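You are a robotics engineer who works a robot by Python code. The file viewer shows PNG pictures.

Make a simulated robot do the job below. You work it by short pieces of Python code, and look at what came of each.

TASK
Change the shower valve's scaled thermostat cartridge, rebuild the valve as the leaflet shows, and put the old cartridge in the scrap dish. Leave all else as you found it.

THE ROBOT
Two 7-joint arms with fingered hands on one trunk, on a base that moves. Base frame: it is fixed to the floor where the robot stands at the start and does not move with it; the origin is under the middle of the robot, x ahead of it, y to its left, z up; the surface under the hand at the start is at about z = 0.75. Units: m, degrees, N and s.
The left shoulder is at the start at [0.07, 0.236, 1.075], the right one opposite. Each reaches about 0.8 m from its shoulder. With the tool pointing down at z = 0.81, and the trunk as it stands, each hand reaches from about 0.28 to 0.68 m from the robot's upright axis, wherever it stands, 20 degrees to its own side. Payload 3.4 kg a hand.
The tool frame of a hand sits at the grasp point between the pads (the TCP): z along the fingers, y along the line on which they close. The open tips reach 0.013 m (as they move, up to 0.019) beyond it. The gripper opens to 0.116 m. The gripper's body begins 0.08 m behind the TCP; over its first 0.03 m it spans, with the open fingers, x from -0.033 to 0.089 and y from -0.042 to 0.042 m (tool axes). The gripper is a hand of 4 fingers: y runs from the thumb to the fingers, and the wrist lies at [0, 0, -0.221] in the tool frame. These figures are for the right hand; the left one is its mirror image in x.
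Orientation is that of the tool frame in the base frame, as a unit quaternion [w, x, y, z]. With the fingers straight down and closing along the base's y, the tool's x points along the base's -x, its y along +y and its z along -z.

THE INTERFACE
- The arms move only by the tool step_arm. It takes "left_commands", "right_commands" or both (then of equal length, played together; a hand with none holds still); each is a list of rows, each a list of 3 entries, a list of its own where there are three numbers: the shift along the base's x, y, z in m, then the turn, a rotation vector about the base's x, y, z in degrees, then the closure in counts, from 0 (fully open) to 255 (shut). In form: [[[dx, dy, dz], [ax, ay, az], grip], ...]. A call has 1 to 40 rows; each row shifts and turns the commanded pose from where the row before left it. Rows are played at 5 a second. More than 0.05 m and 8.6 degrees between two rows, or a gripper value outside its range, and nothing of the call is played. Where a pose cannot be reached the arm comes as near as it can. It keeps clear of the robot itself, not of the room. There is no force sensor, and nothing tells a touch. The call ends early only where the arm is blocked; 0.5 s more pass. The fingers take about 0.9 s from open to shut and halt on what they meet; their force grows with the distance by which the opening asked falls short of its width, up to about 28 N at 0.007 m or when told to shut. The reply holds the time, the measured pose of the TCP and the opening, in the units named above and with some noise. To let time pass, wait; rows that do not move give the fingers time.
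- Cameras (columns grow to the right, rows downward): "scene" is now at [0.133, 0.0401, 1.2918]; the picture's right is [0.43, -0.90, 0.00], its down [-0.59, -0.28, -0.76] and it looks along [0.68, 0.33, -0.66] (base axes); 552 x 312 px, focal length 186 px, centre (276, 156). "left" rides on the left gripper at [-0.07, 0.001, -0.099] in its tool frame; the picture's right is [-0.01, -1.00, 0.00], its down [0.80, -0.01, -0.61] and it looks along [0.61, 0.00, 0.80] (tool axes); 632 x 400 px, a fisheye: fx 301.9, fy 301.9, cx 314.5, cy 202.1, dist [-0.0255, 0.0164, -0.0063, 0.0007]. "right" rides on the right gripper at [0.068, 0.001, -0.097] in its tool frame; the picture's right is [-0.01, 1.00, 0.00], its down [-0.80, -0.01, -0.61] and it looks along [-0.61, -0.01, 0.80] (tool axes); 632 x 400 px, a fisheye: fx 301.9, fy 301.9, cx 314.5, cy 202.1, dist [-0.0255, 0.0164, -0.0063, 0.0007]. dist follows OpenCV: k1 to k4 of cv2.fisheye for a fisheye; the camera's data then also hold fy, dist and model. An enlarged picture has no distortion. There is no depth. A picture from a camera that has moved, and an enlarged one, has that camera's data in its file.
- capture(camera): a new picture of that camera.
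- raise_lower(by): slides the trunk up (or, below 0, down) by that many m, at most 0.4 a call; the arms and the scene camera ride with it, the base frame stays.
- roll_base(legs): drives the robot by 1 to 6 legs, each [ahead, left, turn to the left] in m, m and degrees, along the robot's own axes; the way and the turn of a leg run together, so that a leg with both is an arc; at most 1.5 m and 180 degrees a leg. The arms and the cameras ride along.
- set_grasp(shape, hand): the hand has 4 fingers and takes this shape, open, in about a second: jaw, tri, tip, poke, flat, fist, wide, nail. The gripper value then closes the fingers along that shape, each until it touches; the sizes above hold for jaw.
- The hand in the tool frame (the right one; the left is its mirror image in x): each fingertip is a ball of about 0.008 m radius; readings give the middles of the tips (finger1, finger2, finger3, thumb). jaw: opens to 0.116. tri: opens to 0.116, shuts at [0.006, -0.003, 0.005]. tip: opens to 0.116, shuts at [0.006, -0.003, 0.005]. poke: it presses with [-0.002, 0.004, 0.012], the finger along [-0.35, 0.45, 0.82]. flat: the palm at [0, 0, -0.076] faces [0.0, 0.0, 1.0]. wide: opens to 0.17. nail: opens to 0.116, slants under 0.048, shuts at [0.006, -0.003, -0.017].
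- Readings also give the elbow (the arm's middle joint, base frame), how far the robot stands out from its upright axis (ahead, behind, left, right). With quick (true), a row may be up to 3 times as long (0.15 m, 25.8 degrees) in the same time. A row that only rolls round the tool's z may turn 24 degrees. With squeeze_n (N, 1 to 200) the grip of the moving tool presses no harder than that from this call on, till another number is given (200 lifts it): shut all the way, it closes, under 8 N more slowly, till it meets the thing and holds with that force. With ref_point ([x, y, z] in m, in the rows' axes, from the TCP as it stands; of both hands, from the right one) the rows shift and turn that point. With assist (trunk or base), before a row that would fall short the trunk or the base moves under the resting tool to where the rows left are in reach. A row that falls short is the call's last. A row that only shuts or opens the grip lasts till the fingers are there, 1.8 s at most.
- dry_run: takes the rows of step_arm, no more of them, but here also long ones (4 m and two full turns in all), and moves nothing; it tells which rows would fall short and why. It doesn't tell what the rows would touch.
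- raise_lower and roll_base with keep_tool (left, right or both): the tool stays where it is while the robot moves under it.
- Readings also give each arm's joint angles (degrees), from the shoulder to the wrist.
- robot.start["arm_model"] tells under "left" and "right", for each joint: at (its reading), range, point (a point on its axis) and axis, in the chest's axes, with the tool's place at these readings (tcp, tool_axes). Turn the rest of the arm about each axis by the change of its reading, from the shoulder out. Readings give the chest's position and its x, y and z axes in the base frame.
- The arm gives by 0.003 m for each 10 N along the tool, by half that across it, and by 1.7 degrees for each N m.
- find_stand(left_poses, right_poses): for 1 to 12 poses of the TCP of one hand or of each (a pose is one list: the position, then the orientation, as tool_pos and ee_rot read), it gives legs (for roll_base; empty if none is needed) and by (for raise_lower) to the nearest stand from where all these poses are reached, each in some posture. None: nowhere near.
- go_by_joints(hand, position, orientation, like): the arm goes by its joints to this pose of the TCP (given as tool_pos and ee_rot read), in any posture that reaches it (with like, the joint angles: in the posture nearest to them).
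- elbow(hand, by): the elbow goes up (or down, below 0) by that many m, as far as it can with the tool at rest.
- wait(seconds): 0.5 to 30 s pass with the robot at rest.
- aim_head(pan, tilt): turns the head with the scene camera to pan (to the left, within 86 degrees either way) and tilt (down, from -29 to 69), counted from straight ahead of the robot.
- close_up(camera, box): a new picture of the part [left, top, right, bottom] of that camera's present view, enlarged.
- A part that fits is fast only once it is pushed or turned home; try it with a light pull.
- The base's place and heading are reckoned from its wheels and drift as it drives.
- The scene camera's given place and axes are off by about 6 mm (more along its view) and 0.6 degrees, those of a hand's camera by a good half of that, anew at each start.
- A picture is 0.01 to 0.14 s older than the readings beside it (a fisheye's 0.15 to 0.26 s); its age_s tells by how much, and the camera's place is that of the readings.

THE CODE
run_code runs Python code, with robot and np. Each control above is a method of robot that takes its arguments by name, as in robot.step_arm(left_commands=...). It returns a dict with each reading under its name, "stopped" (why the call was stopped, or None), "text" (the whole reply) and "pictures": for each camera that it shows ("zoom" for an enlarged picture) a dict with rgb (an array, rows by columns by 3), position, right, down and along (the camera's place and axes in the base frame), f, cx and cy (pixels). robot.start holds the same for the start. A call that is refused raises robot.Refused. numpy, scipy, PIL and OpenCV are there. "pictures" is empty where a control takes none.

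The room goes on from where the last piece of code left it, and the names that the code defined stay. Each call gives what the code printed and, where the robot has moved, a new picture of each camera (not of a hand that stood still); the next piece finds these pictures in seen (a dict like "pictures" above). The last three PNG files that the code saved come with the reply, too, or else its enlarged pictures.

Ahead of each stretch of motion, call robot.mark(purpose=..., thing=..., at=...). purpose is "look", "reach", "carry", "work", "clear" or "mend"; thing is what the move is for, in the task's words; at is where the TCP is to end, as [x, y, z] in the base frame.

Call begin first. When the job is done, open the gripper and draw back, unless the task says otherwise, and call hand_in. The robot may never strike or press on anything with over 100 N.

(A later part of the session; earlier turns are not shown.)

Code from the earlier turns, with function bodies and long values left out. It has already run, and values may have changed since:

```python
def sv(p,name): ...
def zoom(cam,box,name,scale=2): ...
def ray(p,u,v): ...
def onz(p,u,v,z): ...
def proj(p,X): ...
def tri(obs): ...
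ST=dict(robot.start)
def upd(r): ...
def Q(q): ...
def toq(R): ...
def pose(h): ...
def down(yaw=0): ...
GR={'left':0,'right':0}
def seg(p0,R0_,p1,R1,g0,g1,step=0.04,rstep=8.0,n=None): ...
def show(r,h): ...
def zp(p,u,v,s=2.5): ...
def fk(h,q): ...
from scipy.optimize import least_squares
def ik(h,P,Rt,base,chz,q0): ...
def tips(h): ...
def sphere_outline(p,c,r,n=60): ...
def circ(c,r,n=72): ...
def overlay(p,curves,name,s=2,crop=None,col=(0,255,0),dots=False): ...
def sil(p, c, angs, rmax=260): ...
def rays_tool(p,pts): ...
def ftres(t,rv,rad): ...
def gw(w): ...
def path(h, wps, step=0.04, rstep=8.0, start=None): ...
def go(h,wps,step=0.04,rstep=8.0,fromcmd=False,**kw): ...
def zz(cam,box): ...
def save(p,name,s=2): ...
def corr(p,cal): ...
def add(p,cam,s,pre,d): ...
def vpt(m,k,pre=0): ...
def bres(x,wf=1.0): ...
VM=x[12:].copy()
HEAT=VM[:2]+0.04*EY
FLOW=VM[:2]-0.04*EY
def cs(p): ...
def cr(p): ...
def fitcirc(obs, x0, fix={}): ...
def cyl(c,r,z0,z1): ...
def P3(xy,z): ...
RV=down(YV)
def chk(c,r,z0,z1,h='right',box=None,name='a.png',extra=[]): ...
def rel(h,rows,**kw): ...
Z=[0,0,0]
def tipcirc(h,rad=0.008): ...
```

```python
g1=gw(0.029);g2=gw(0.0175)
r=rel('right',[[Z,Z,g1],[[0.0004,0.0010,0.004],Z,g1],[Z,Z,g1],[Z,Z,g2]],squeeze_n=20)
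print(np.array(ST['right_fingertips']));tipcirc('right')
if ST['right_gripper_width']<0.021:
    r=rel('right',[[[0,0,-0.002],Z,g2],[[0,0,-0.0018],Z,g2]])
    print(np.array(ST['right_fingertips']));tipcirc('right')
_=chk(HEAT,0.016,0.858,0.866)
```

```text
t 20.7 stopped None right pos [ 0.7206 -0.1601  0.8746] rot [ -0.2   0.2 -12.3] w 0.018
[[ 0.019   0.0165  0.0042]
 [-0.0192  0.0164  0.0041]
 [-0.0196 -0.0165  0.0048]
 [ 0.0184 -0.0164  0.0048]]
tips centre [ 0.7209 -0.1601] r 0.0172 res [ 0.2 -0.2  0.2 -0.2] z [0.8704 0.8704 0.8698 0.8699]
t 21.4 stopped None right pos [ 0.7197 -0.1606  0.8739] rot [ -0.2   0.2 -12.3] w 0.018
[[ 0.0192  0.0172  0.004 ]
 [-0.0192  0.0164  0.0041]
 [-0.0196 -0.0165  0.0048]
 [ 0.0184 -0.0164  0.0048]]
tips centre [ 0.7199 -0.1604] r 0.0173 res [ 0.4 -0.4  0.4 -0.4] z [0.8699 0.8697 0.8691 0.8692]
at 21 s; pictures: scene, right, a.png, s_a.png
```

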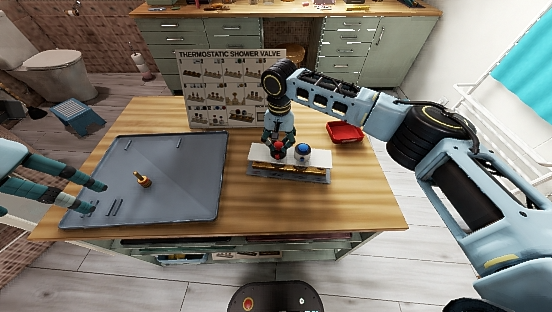

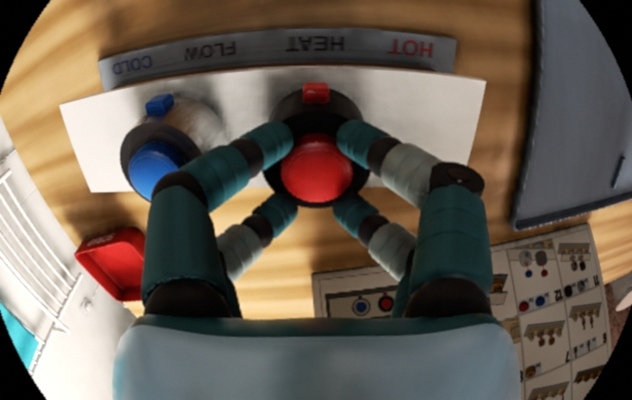

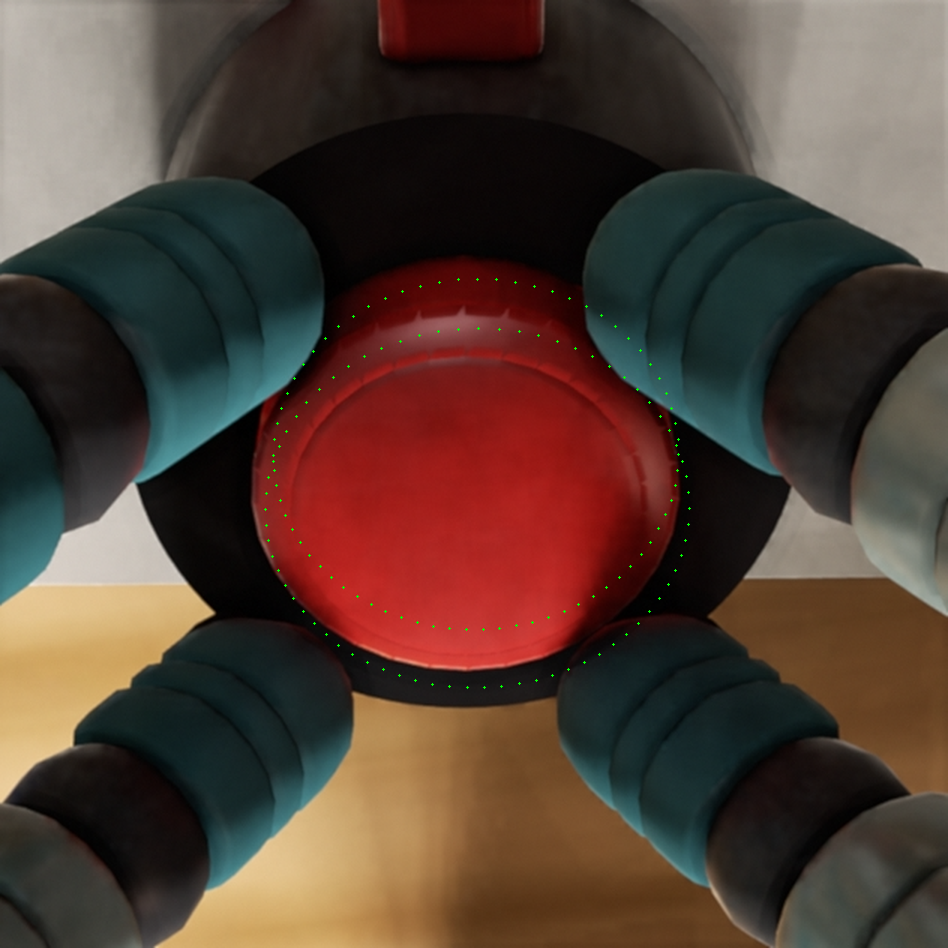

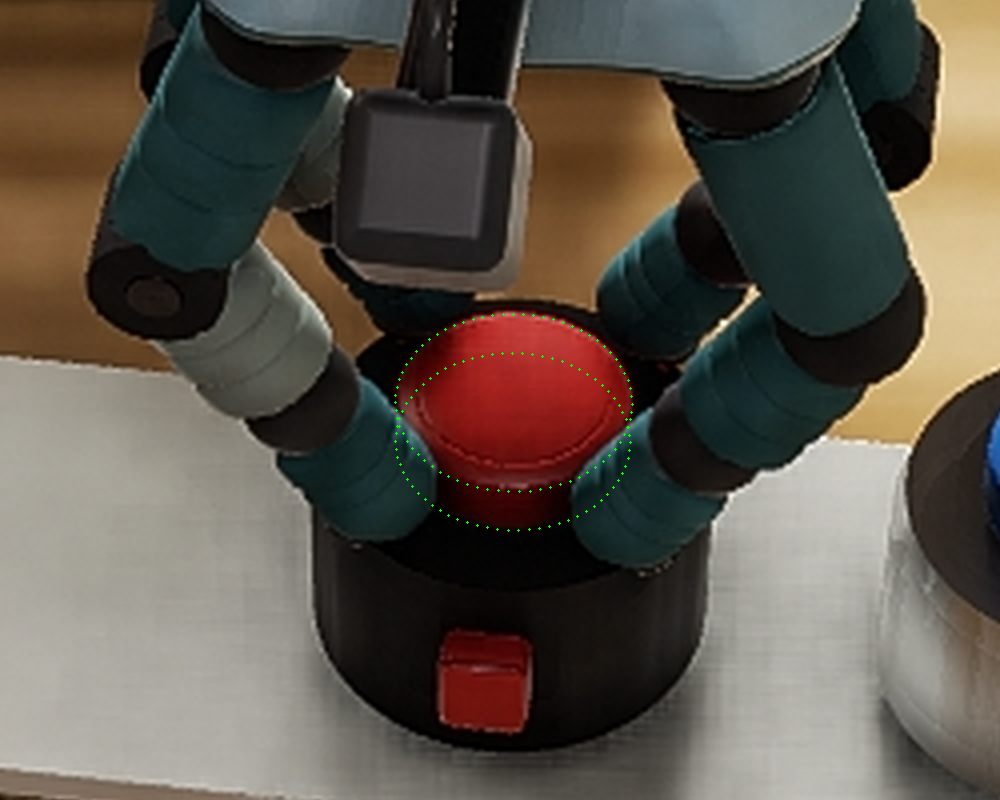

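```python
robot.mark(purpose='work',thing='red cap',at=[0.72,-0.1605,0.895])
r=rel('right',[[[0,0,0.0015],Z,GR['right']],[Z,Z,255],[Z,Z,255]],squeeze_n=20)
print(np.array(ST['right_fingertips']));tipcirc('right')
_=chk(HEAT,0.016,0.858,0.866)
```

```text
t 22.6 stopped None right pos [ 0.7192 -0.161   0.8749] rot [ -0.2   0.1 -12.3] w 0.0102
[[ 0.0194  0.0095  0.0018]
 [-0.0194  0.0064  0.0022]
 [-0.0189 -0.0052  0.0021]
 [ 0.0191 -0.0082  0.0027]]
tips centre [ 0.7188 -0.1598] r 0.0126 res [-0.1  0.1 -0.1  0.1] z [0.8731 0.8726 0.8728 0.8723]
at 23 s; pictures: scene, right, a.png, s_a.png
```

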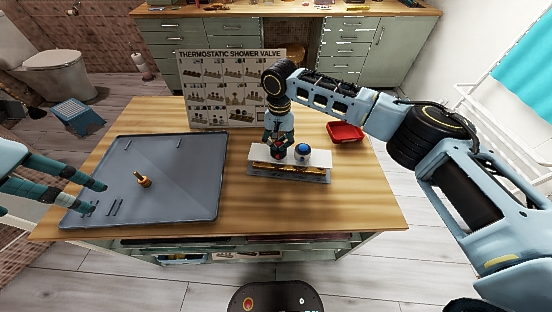

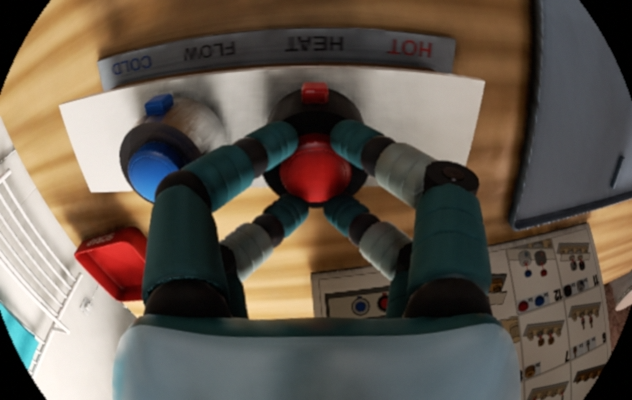

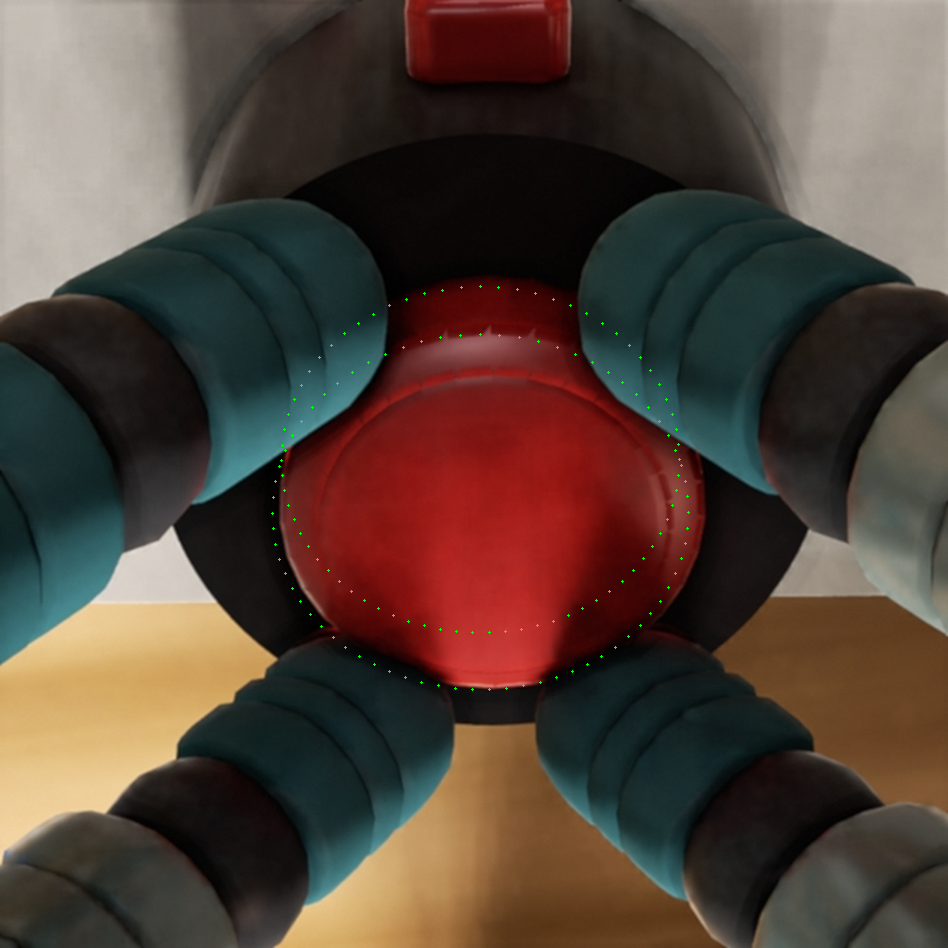

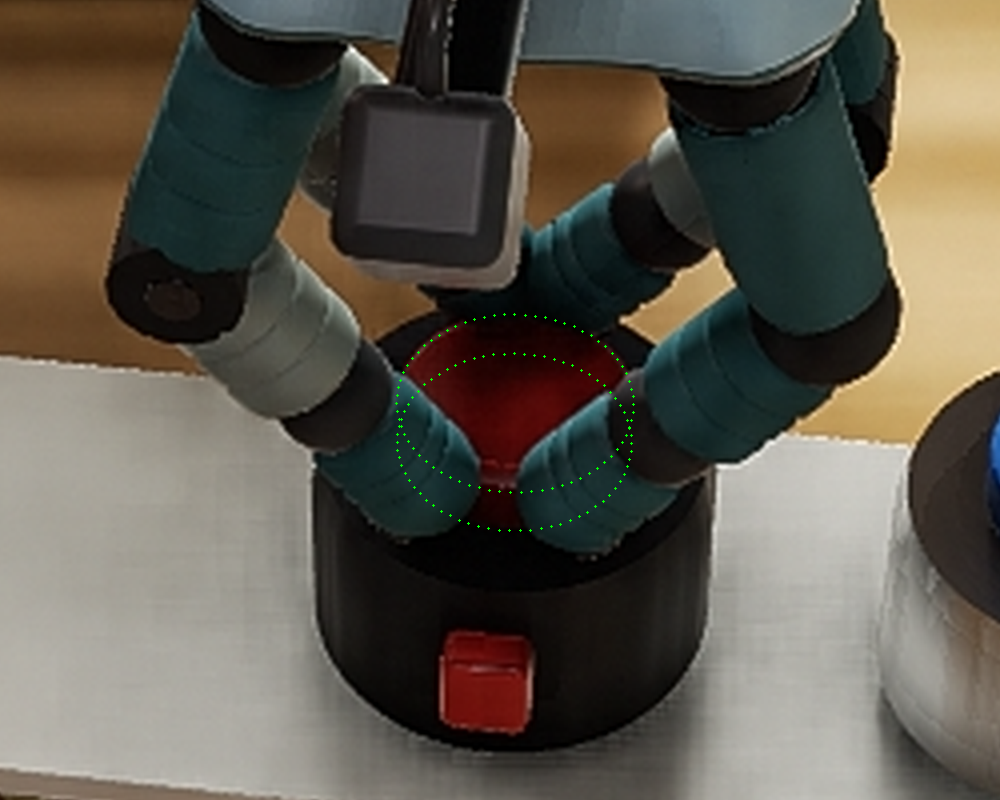

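```python
robot.mark(purpose='mend',thing='red cap',at=[0.72,-0.1605,0.90])
r=rel('right',[[Z,Z,gw(0.03)],[[0,0,0.012],Z,gw(0.03)],[[0,0,0.015],Z,gw(0.04)]])
r=upd(robot.set_grasp(shape='nail',hand='right'));GR['right']=0;print(np.array(ST['right_fingertips']),ST['right_gripper_width'])
r=rel('right',[[Z,Z,gw(0.042)]])
print(np.array(ST['right_fingertips']))
ps=[robot.capture(camera='right') for _ in range(8)]
print([k for k in ps[0]]);print(np.array([p['pictures']['right']['position'] for p in ps]))
Zn=zz('scene',[232,108,324,160]);save(Zn,'a.png',3)
```

```text
t 24.4 stopped None right pos [ 0.7206 -0.1602  0.9011] rot [ -0.2   0.1 -12.3] w 0.0398
[[ 0.0185  0.0653  0.0051]
 [-0.0193  0.065   0.0049]
 [-0.0195 -0.065   0.005 ]
 [ 0.018  -0.0654  0.0045]] 0.1159
t 27.3 stopped None right pos [ 0.7205 -0.1602  0.901 ] rot [ -0.2   0.2 -12.3] w 0.0411
[[ 0.0192  0.0262 -0.0158]
 [-0.0198  0.0242 -0.0145]
 [-0.0187 -0.0261 -0.0152]
 [ 0.0189 -0.0261 -0.0151]]
['stopped', 'text', 'taken', 'pictures']
[[ 0.6547 -0.1451  0.9967]
 [ 0.6547 -0.1451  0.9967]
 [ 0.6547 -0.1451  0.9967]
 [ 0.6547 -0.1451  0.9967]
 [ 0.6547 -0.1451  0.9967]
 [ 0.6547 -0.1451  0.9967]
 [ 0.6547 -0.1451  0.9967]
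 [ 0.6547 -0.1451  0.9967]]
at 27 s; pictures: scene, right, a.png
```

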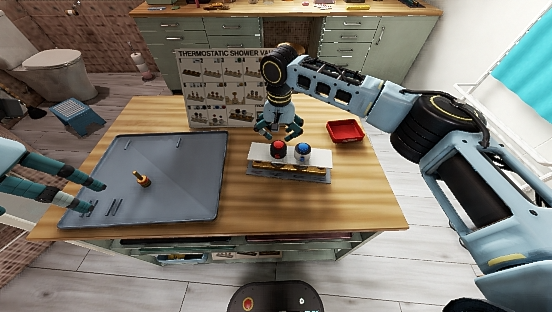

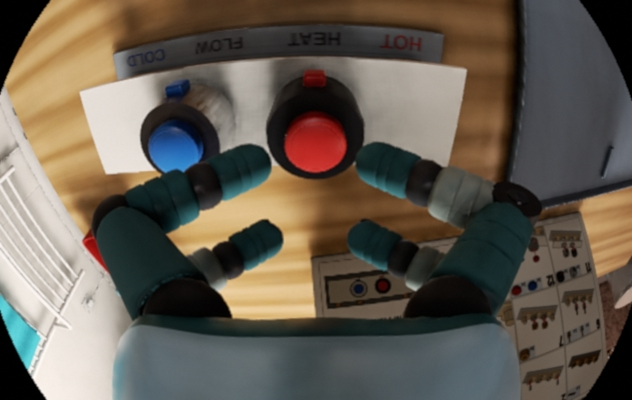

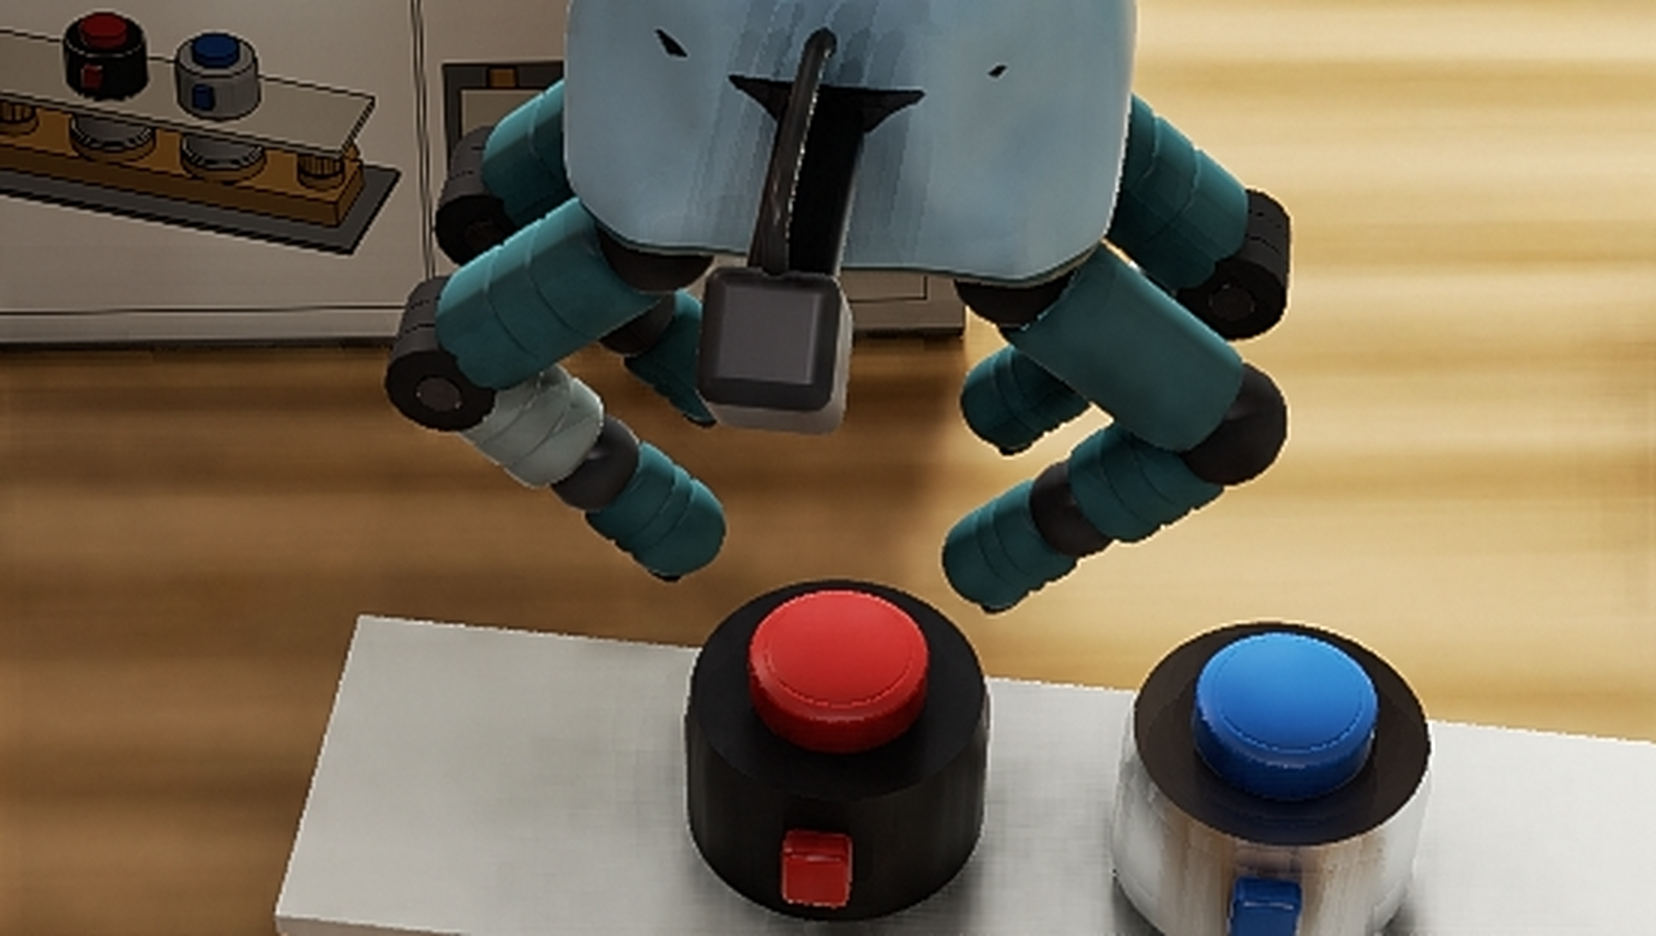

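```python
def tcp_for(xy,z,R,off=(0,0)):
    o=R.apply([off[0],off[1],0]);return np.array([xy[0]-o[0],xy[1]-o[1],z])
robot.mark(purpose='reach',thing='red cap',at=tcp_for(HEAT,0.852,RV,(0.019,0)).tolist())
r=go('right',[(tcp_for(HEAT,0.874,RV,(0.019,0)),RV,gw(0.046),3),(tcp_for(HEAT,0.860,RV,(0.019,0)),RV,None,2)])
print(np.array(ST['right_fingertips']));t=tips('right');print((t[0]+t[3])/2,HEAT)
_=chk(HEAT,0.016,0.858,0.866)
```

```text
t 28.8 stopped None right pos [ 0.7389 -0.1642  0.8586] rot [  0.1  -0.5 -12.3] w 0.0459
   err mm [ 0.4  0.3 -1.4] rows 5 chest [0.1868, -0.1113, 1.1268]
[[ 0.0191  0.0277 -0.0141]
 [-0.0192  0.0281 -0.0144]
 [-0.0194 -0.0275 -0.0144]
 [ 0.0191 -0.0278 -0.0144]]
[ 0.7201 -0.1602  0.8727] [ 0.7199 -0.1605]
at 29 s; pictures: scene, right, a.png, s_a.png
```

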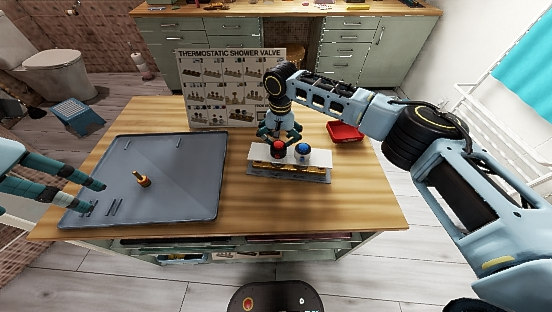

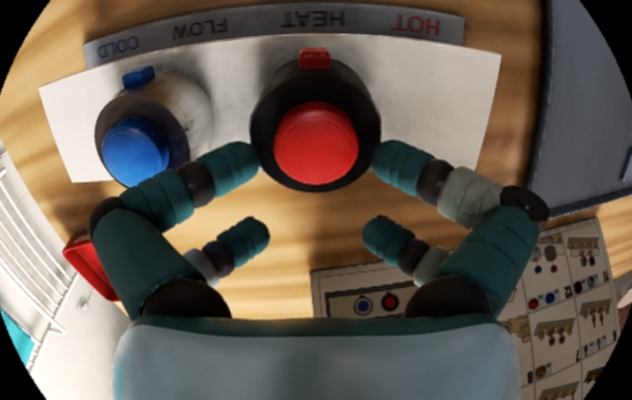

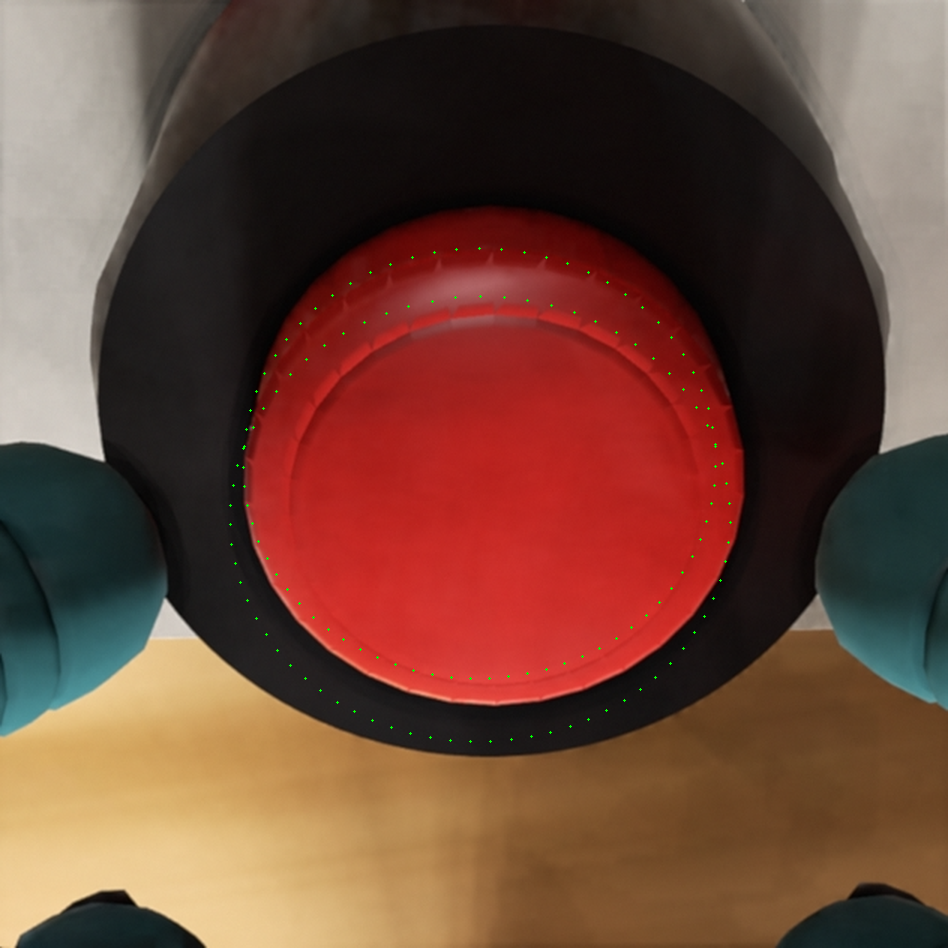

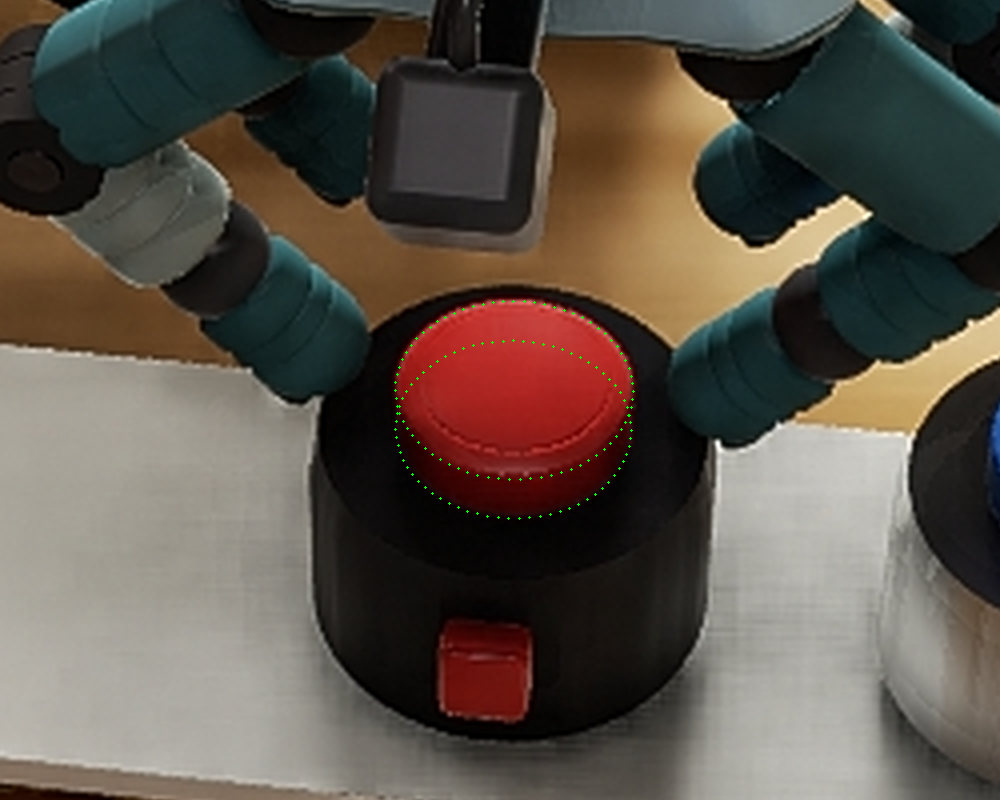

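```python
q=cs(zz('scene',[232,120,324,172]));overlay(q,[sphere_outline(q,t,0.008) for t in tips('right')]+cyl(HEAT,0.016,0.858,0.866),'a.png',4,crop=(504,124,1704,924),dots=True)
Z4a=zz('right',[25,10,225,195]);Z4b=zz('right',[330,2,520,195])
def vcurves(): 
    return [np.linspace(vpt(VM,a),vpt(VM,b),40) for a,b in [('plfl','plfr'),('plfr','plbr'),('plbr','plbl'),('plbl','plfl'),('bafl','bafr'),('bafl','babl'),('bafr','babr')]]+[circ(P3(HEAT,0.8578),0.0264),circ(P3(FLOW,0.8578),0.0264)]
overlay(cr(Z4a),vcurves(),'b.png',2,dots=True);overlay(cr(Z4b),vcurves(),'c.png',2,dots=True)
print(Z4a['position'],Z4a['age_s'],pose('right')[0]+pose('right')[1].apply([0.068,0.001,-0.097]),seen['right']['position'])
```

```text
[ 0.671  -0.1493  0.9556] 0.213 [ 0.6719 -0.1489  0.9551] [ 0.671  -0.1493  0.9556]
at 29 s; pictures: a.png, b.png, c.png
```

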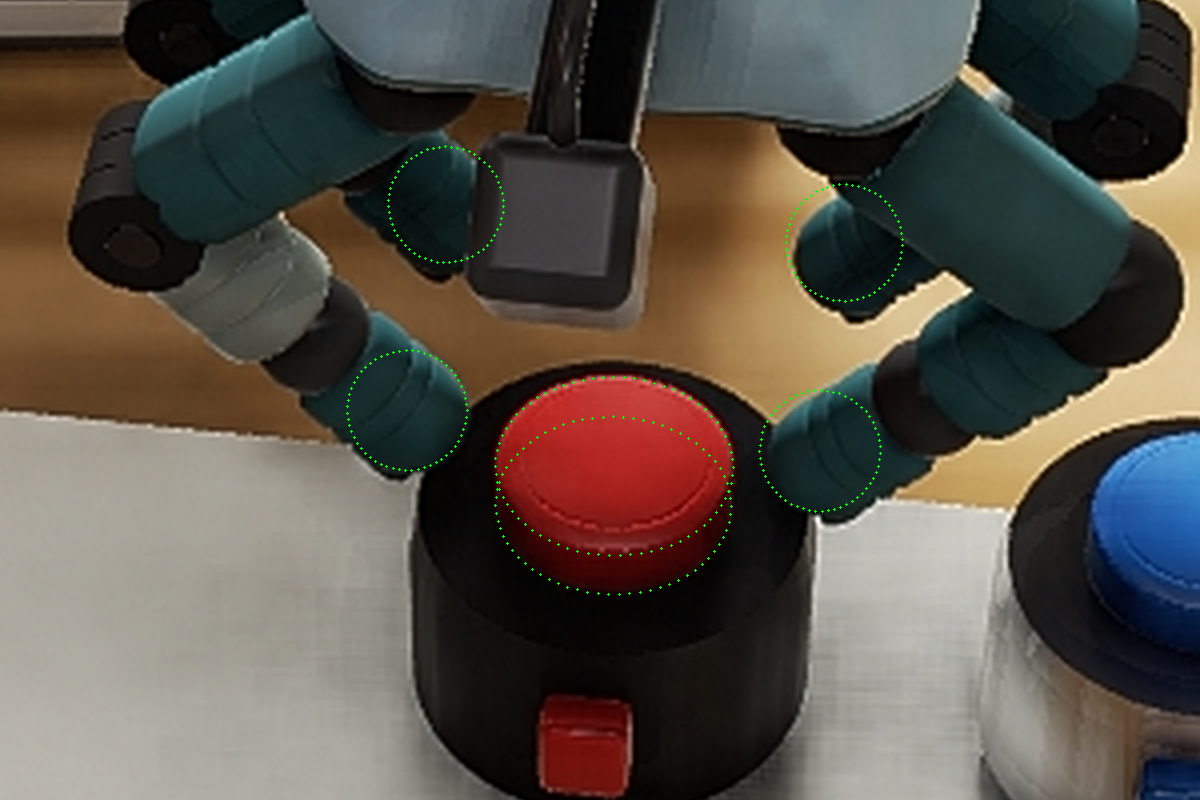

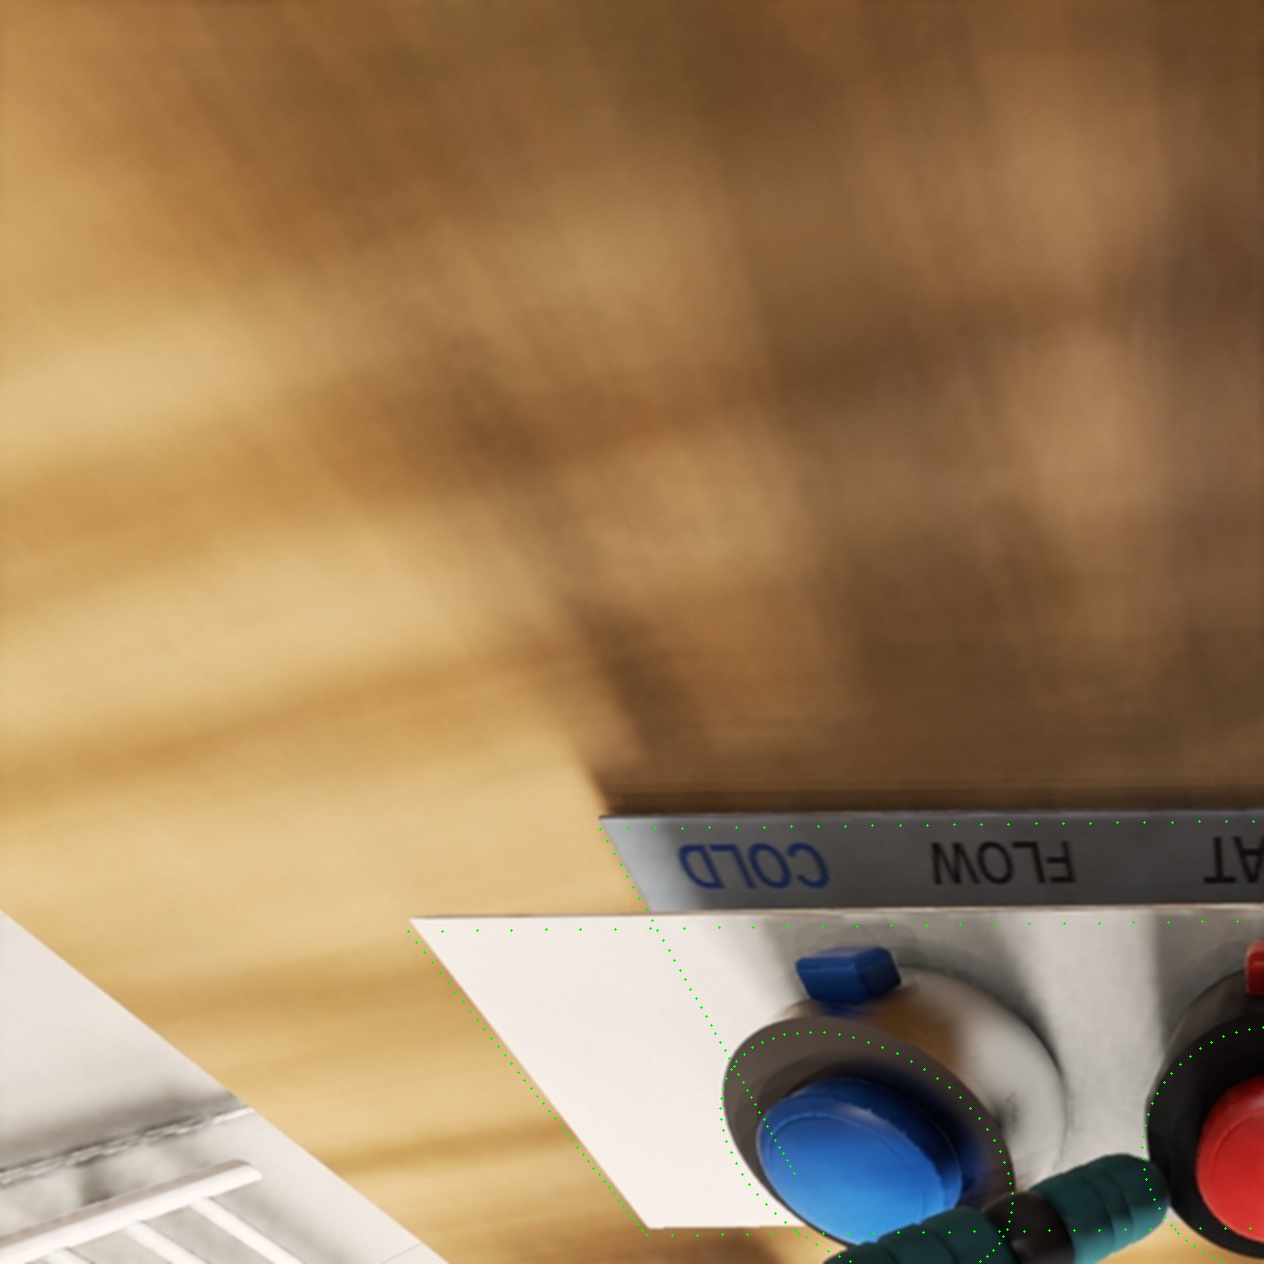

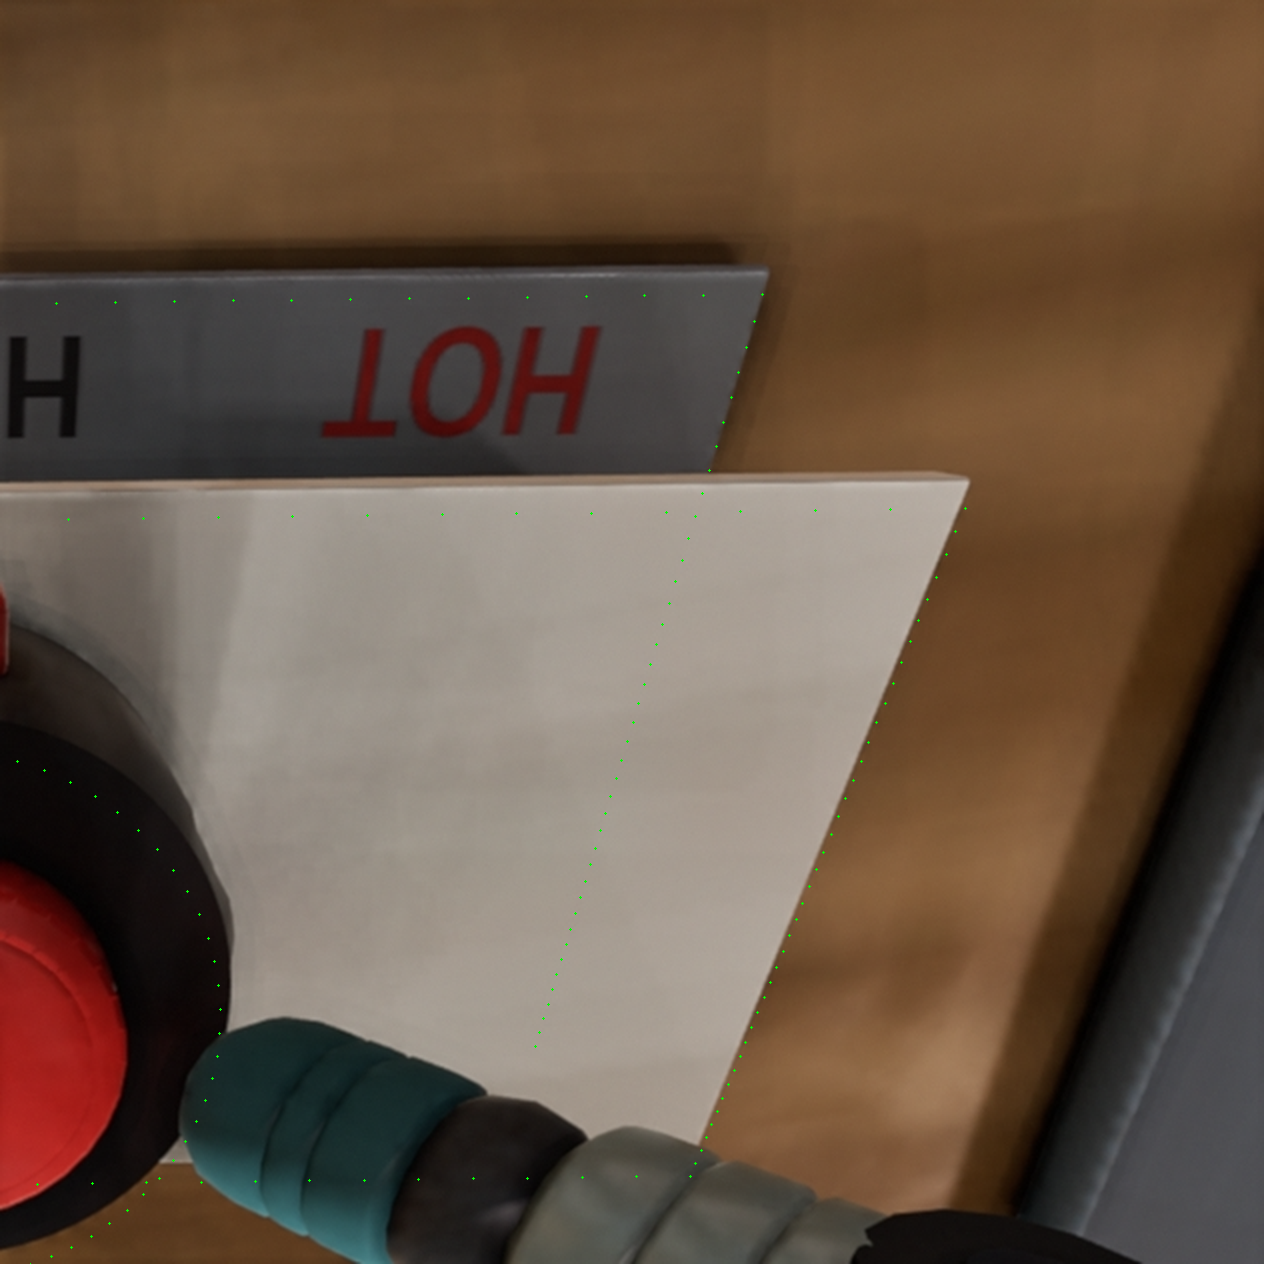

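```python
g=gw(0.042)
r=rel('right',[[[0,0,-0.001],Z,g],[[0,0,-0.002],Z,g],[[0,0,-0.002],Z,g],[[0,0,-0.001],Z,g],[Z,Z,g]],squeeze_n=10)
print(np.array(ST['right_fingertips']));t=tips('right');print((t[0]+t[3])/2,HEAT)
r=rel('right',[[Z,Z,255],[Z,Z,255]])
print(np.array(ST['right_fingertips']));t=tips('right');print((t[0]+t[3])/2,HEAT)
_=chk(HEAT,0.016,0.858,0.866)
```

```text
t 30.2 stopped None right pos [ 0.7374 -0.1637  0.8529] rot [  0.2  -0.3 -12.2] w 0.0422
[[ 0.0187  0.0243 -0.0161]
 [-0.0195  0.027  -0.0147]
 [-0.0185 -0.0267 -0.0148]
 [ 0.0194 -0.0269 -0.0149]]
[ 0.7184 -0.161   0.8683] [ 0.7199 -0.1605]
t 31.3 stopped None right pos [ 0.7372 -0.1638  0.8528] rot [  0.1  -0.3 -12.1] w 0.0346
[[ 0.0196  0.0242 -0.0168]
 [-0.0186  0.0185 -0.0167]
 [-0.0191 -0.0194 -0.0179]
 [ 0.0194 -0.0269 -0.0149]]
[ 0.7178 -0.1611  0.8685] [ 0.7199 -0.1605]
at 32 s; pictures: scene, right, a.png, s_a.png
```

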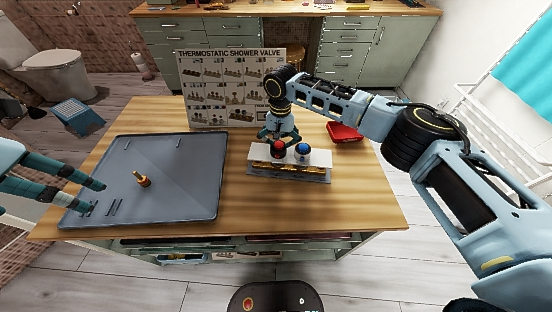

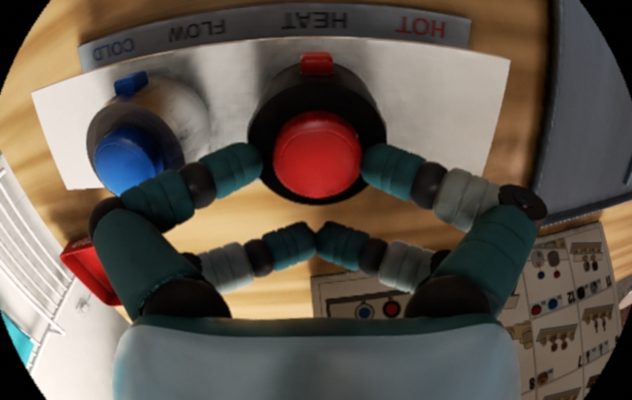

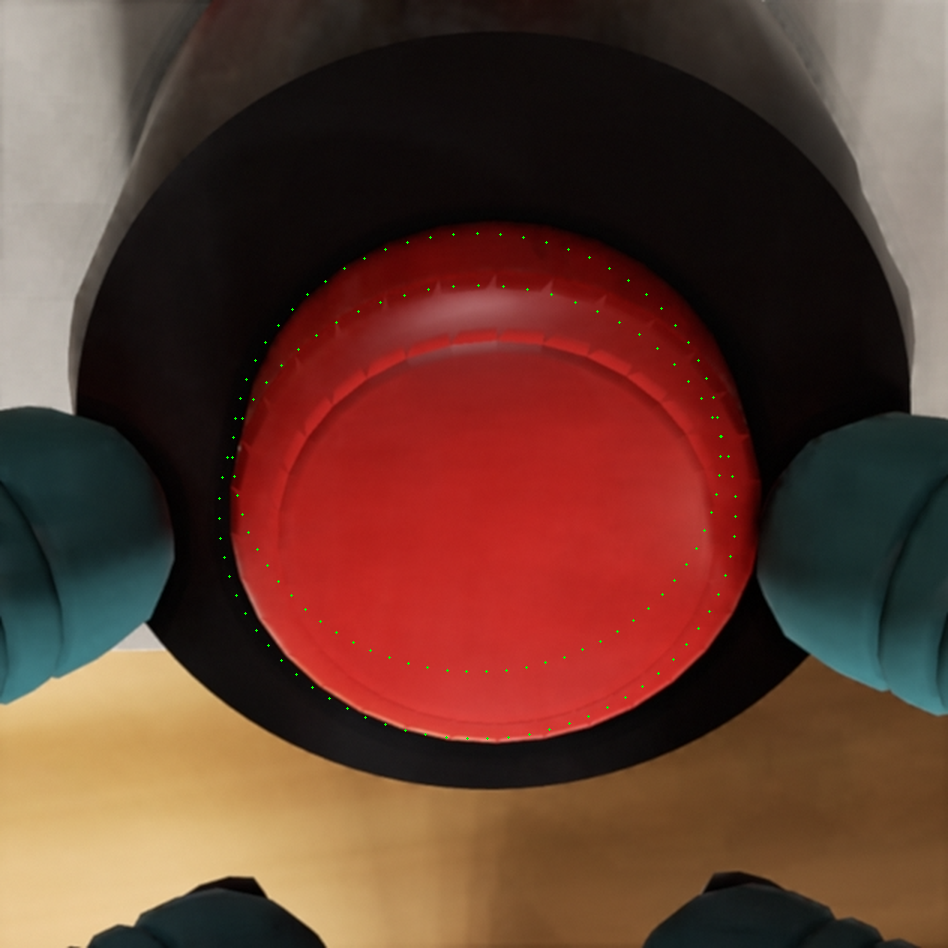

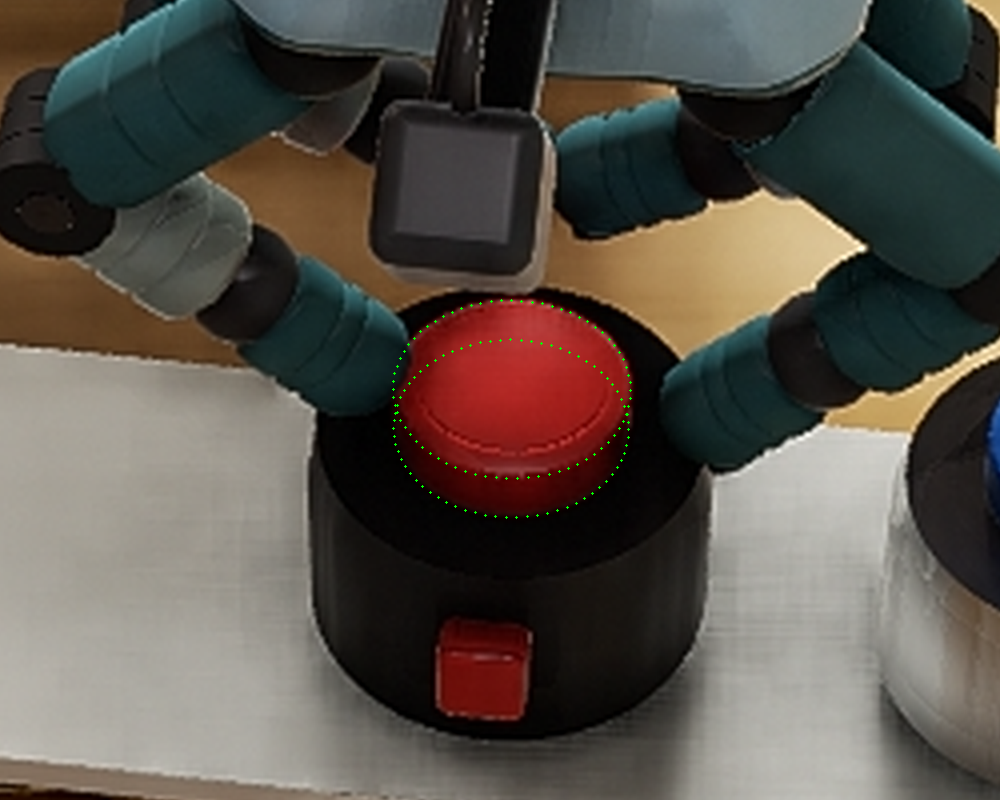

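```python
tl=tips('left');ps=robot.capture(camera='scene')['pictures']['scene'];print(proj(cs(ps),tl))
q=cs(zz('scene',[40,165,120,225]));overlay(q,[sphere_outline(q,t,0.008) for t in tl],'a.png',3,dots=True)
q=zz('right',[250,200,380,290]);save(q,'b.png',2)
q=cs(zz('scene',[262,132,296,152]));save(q,'c.png',3)
```

```text
[[ 15.466  191.1883]
 [ -4.3295 214.1154]
 [ 85.186  209.9574]
 [ 98.005  188.1634]]
at 37 s; pictures: a.png, b.png, c.png
```

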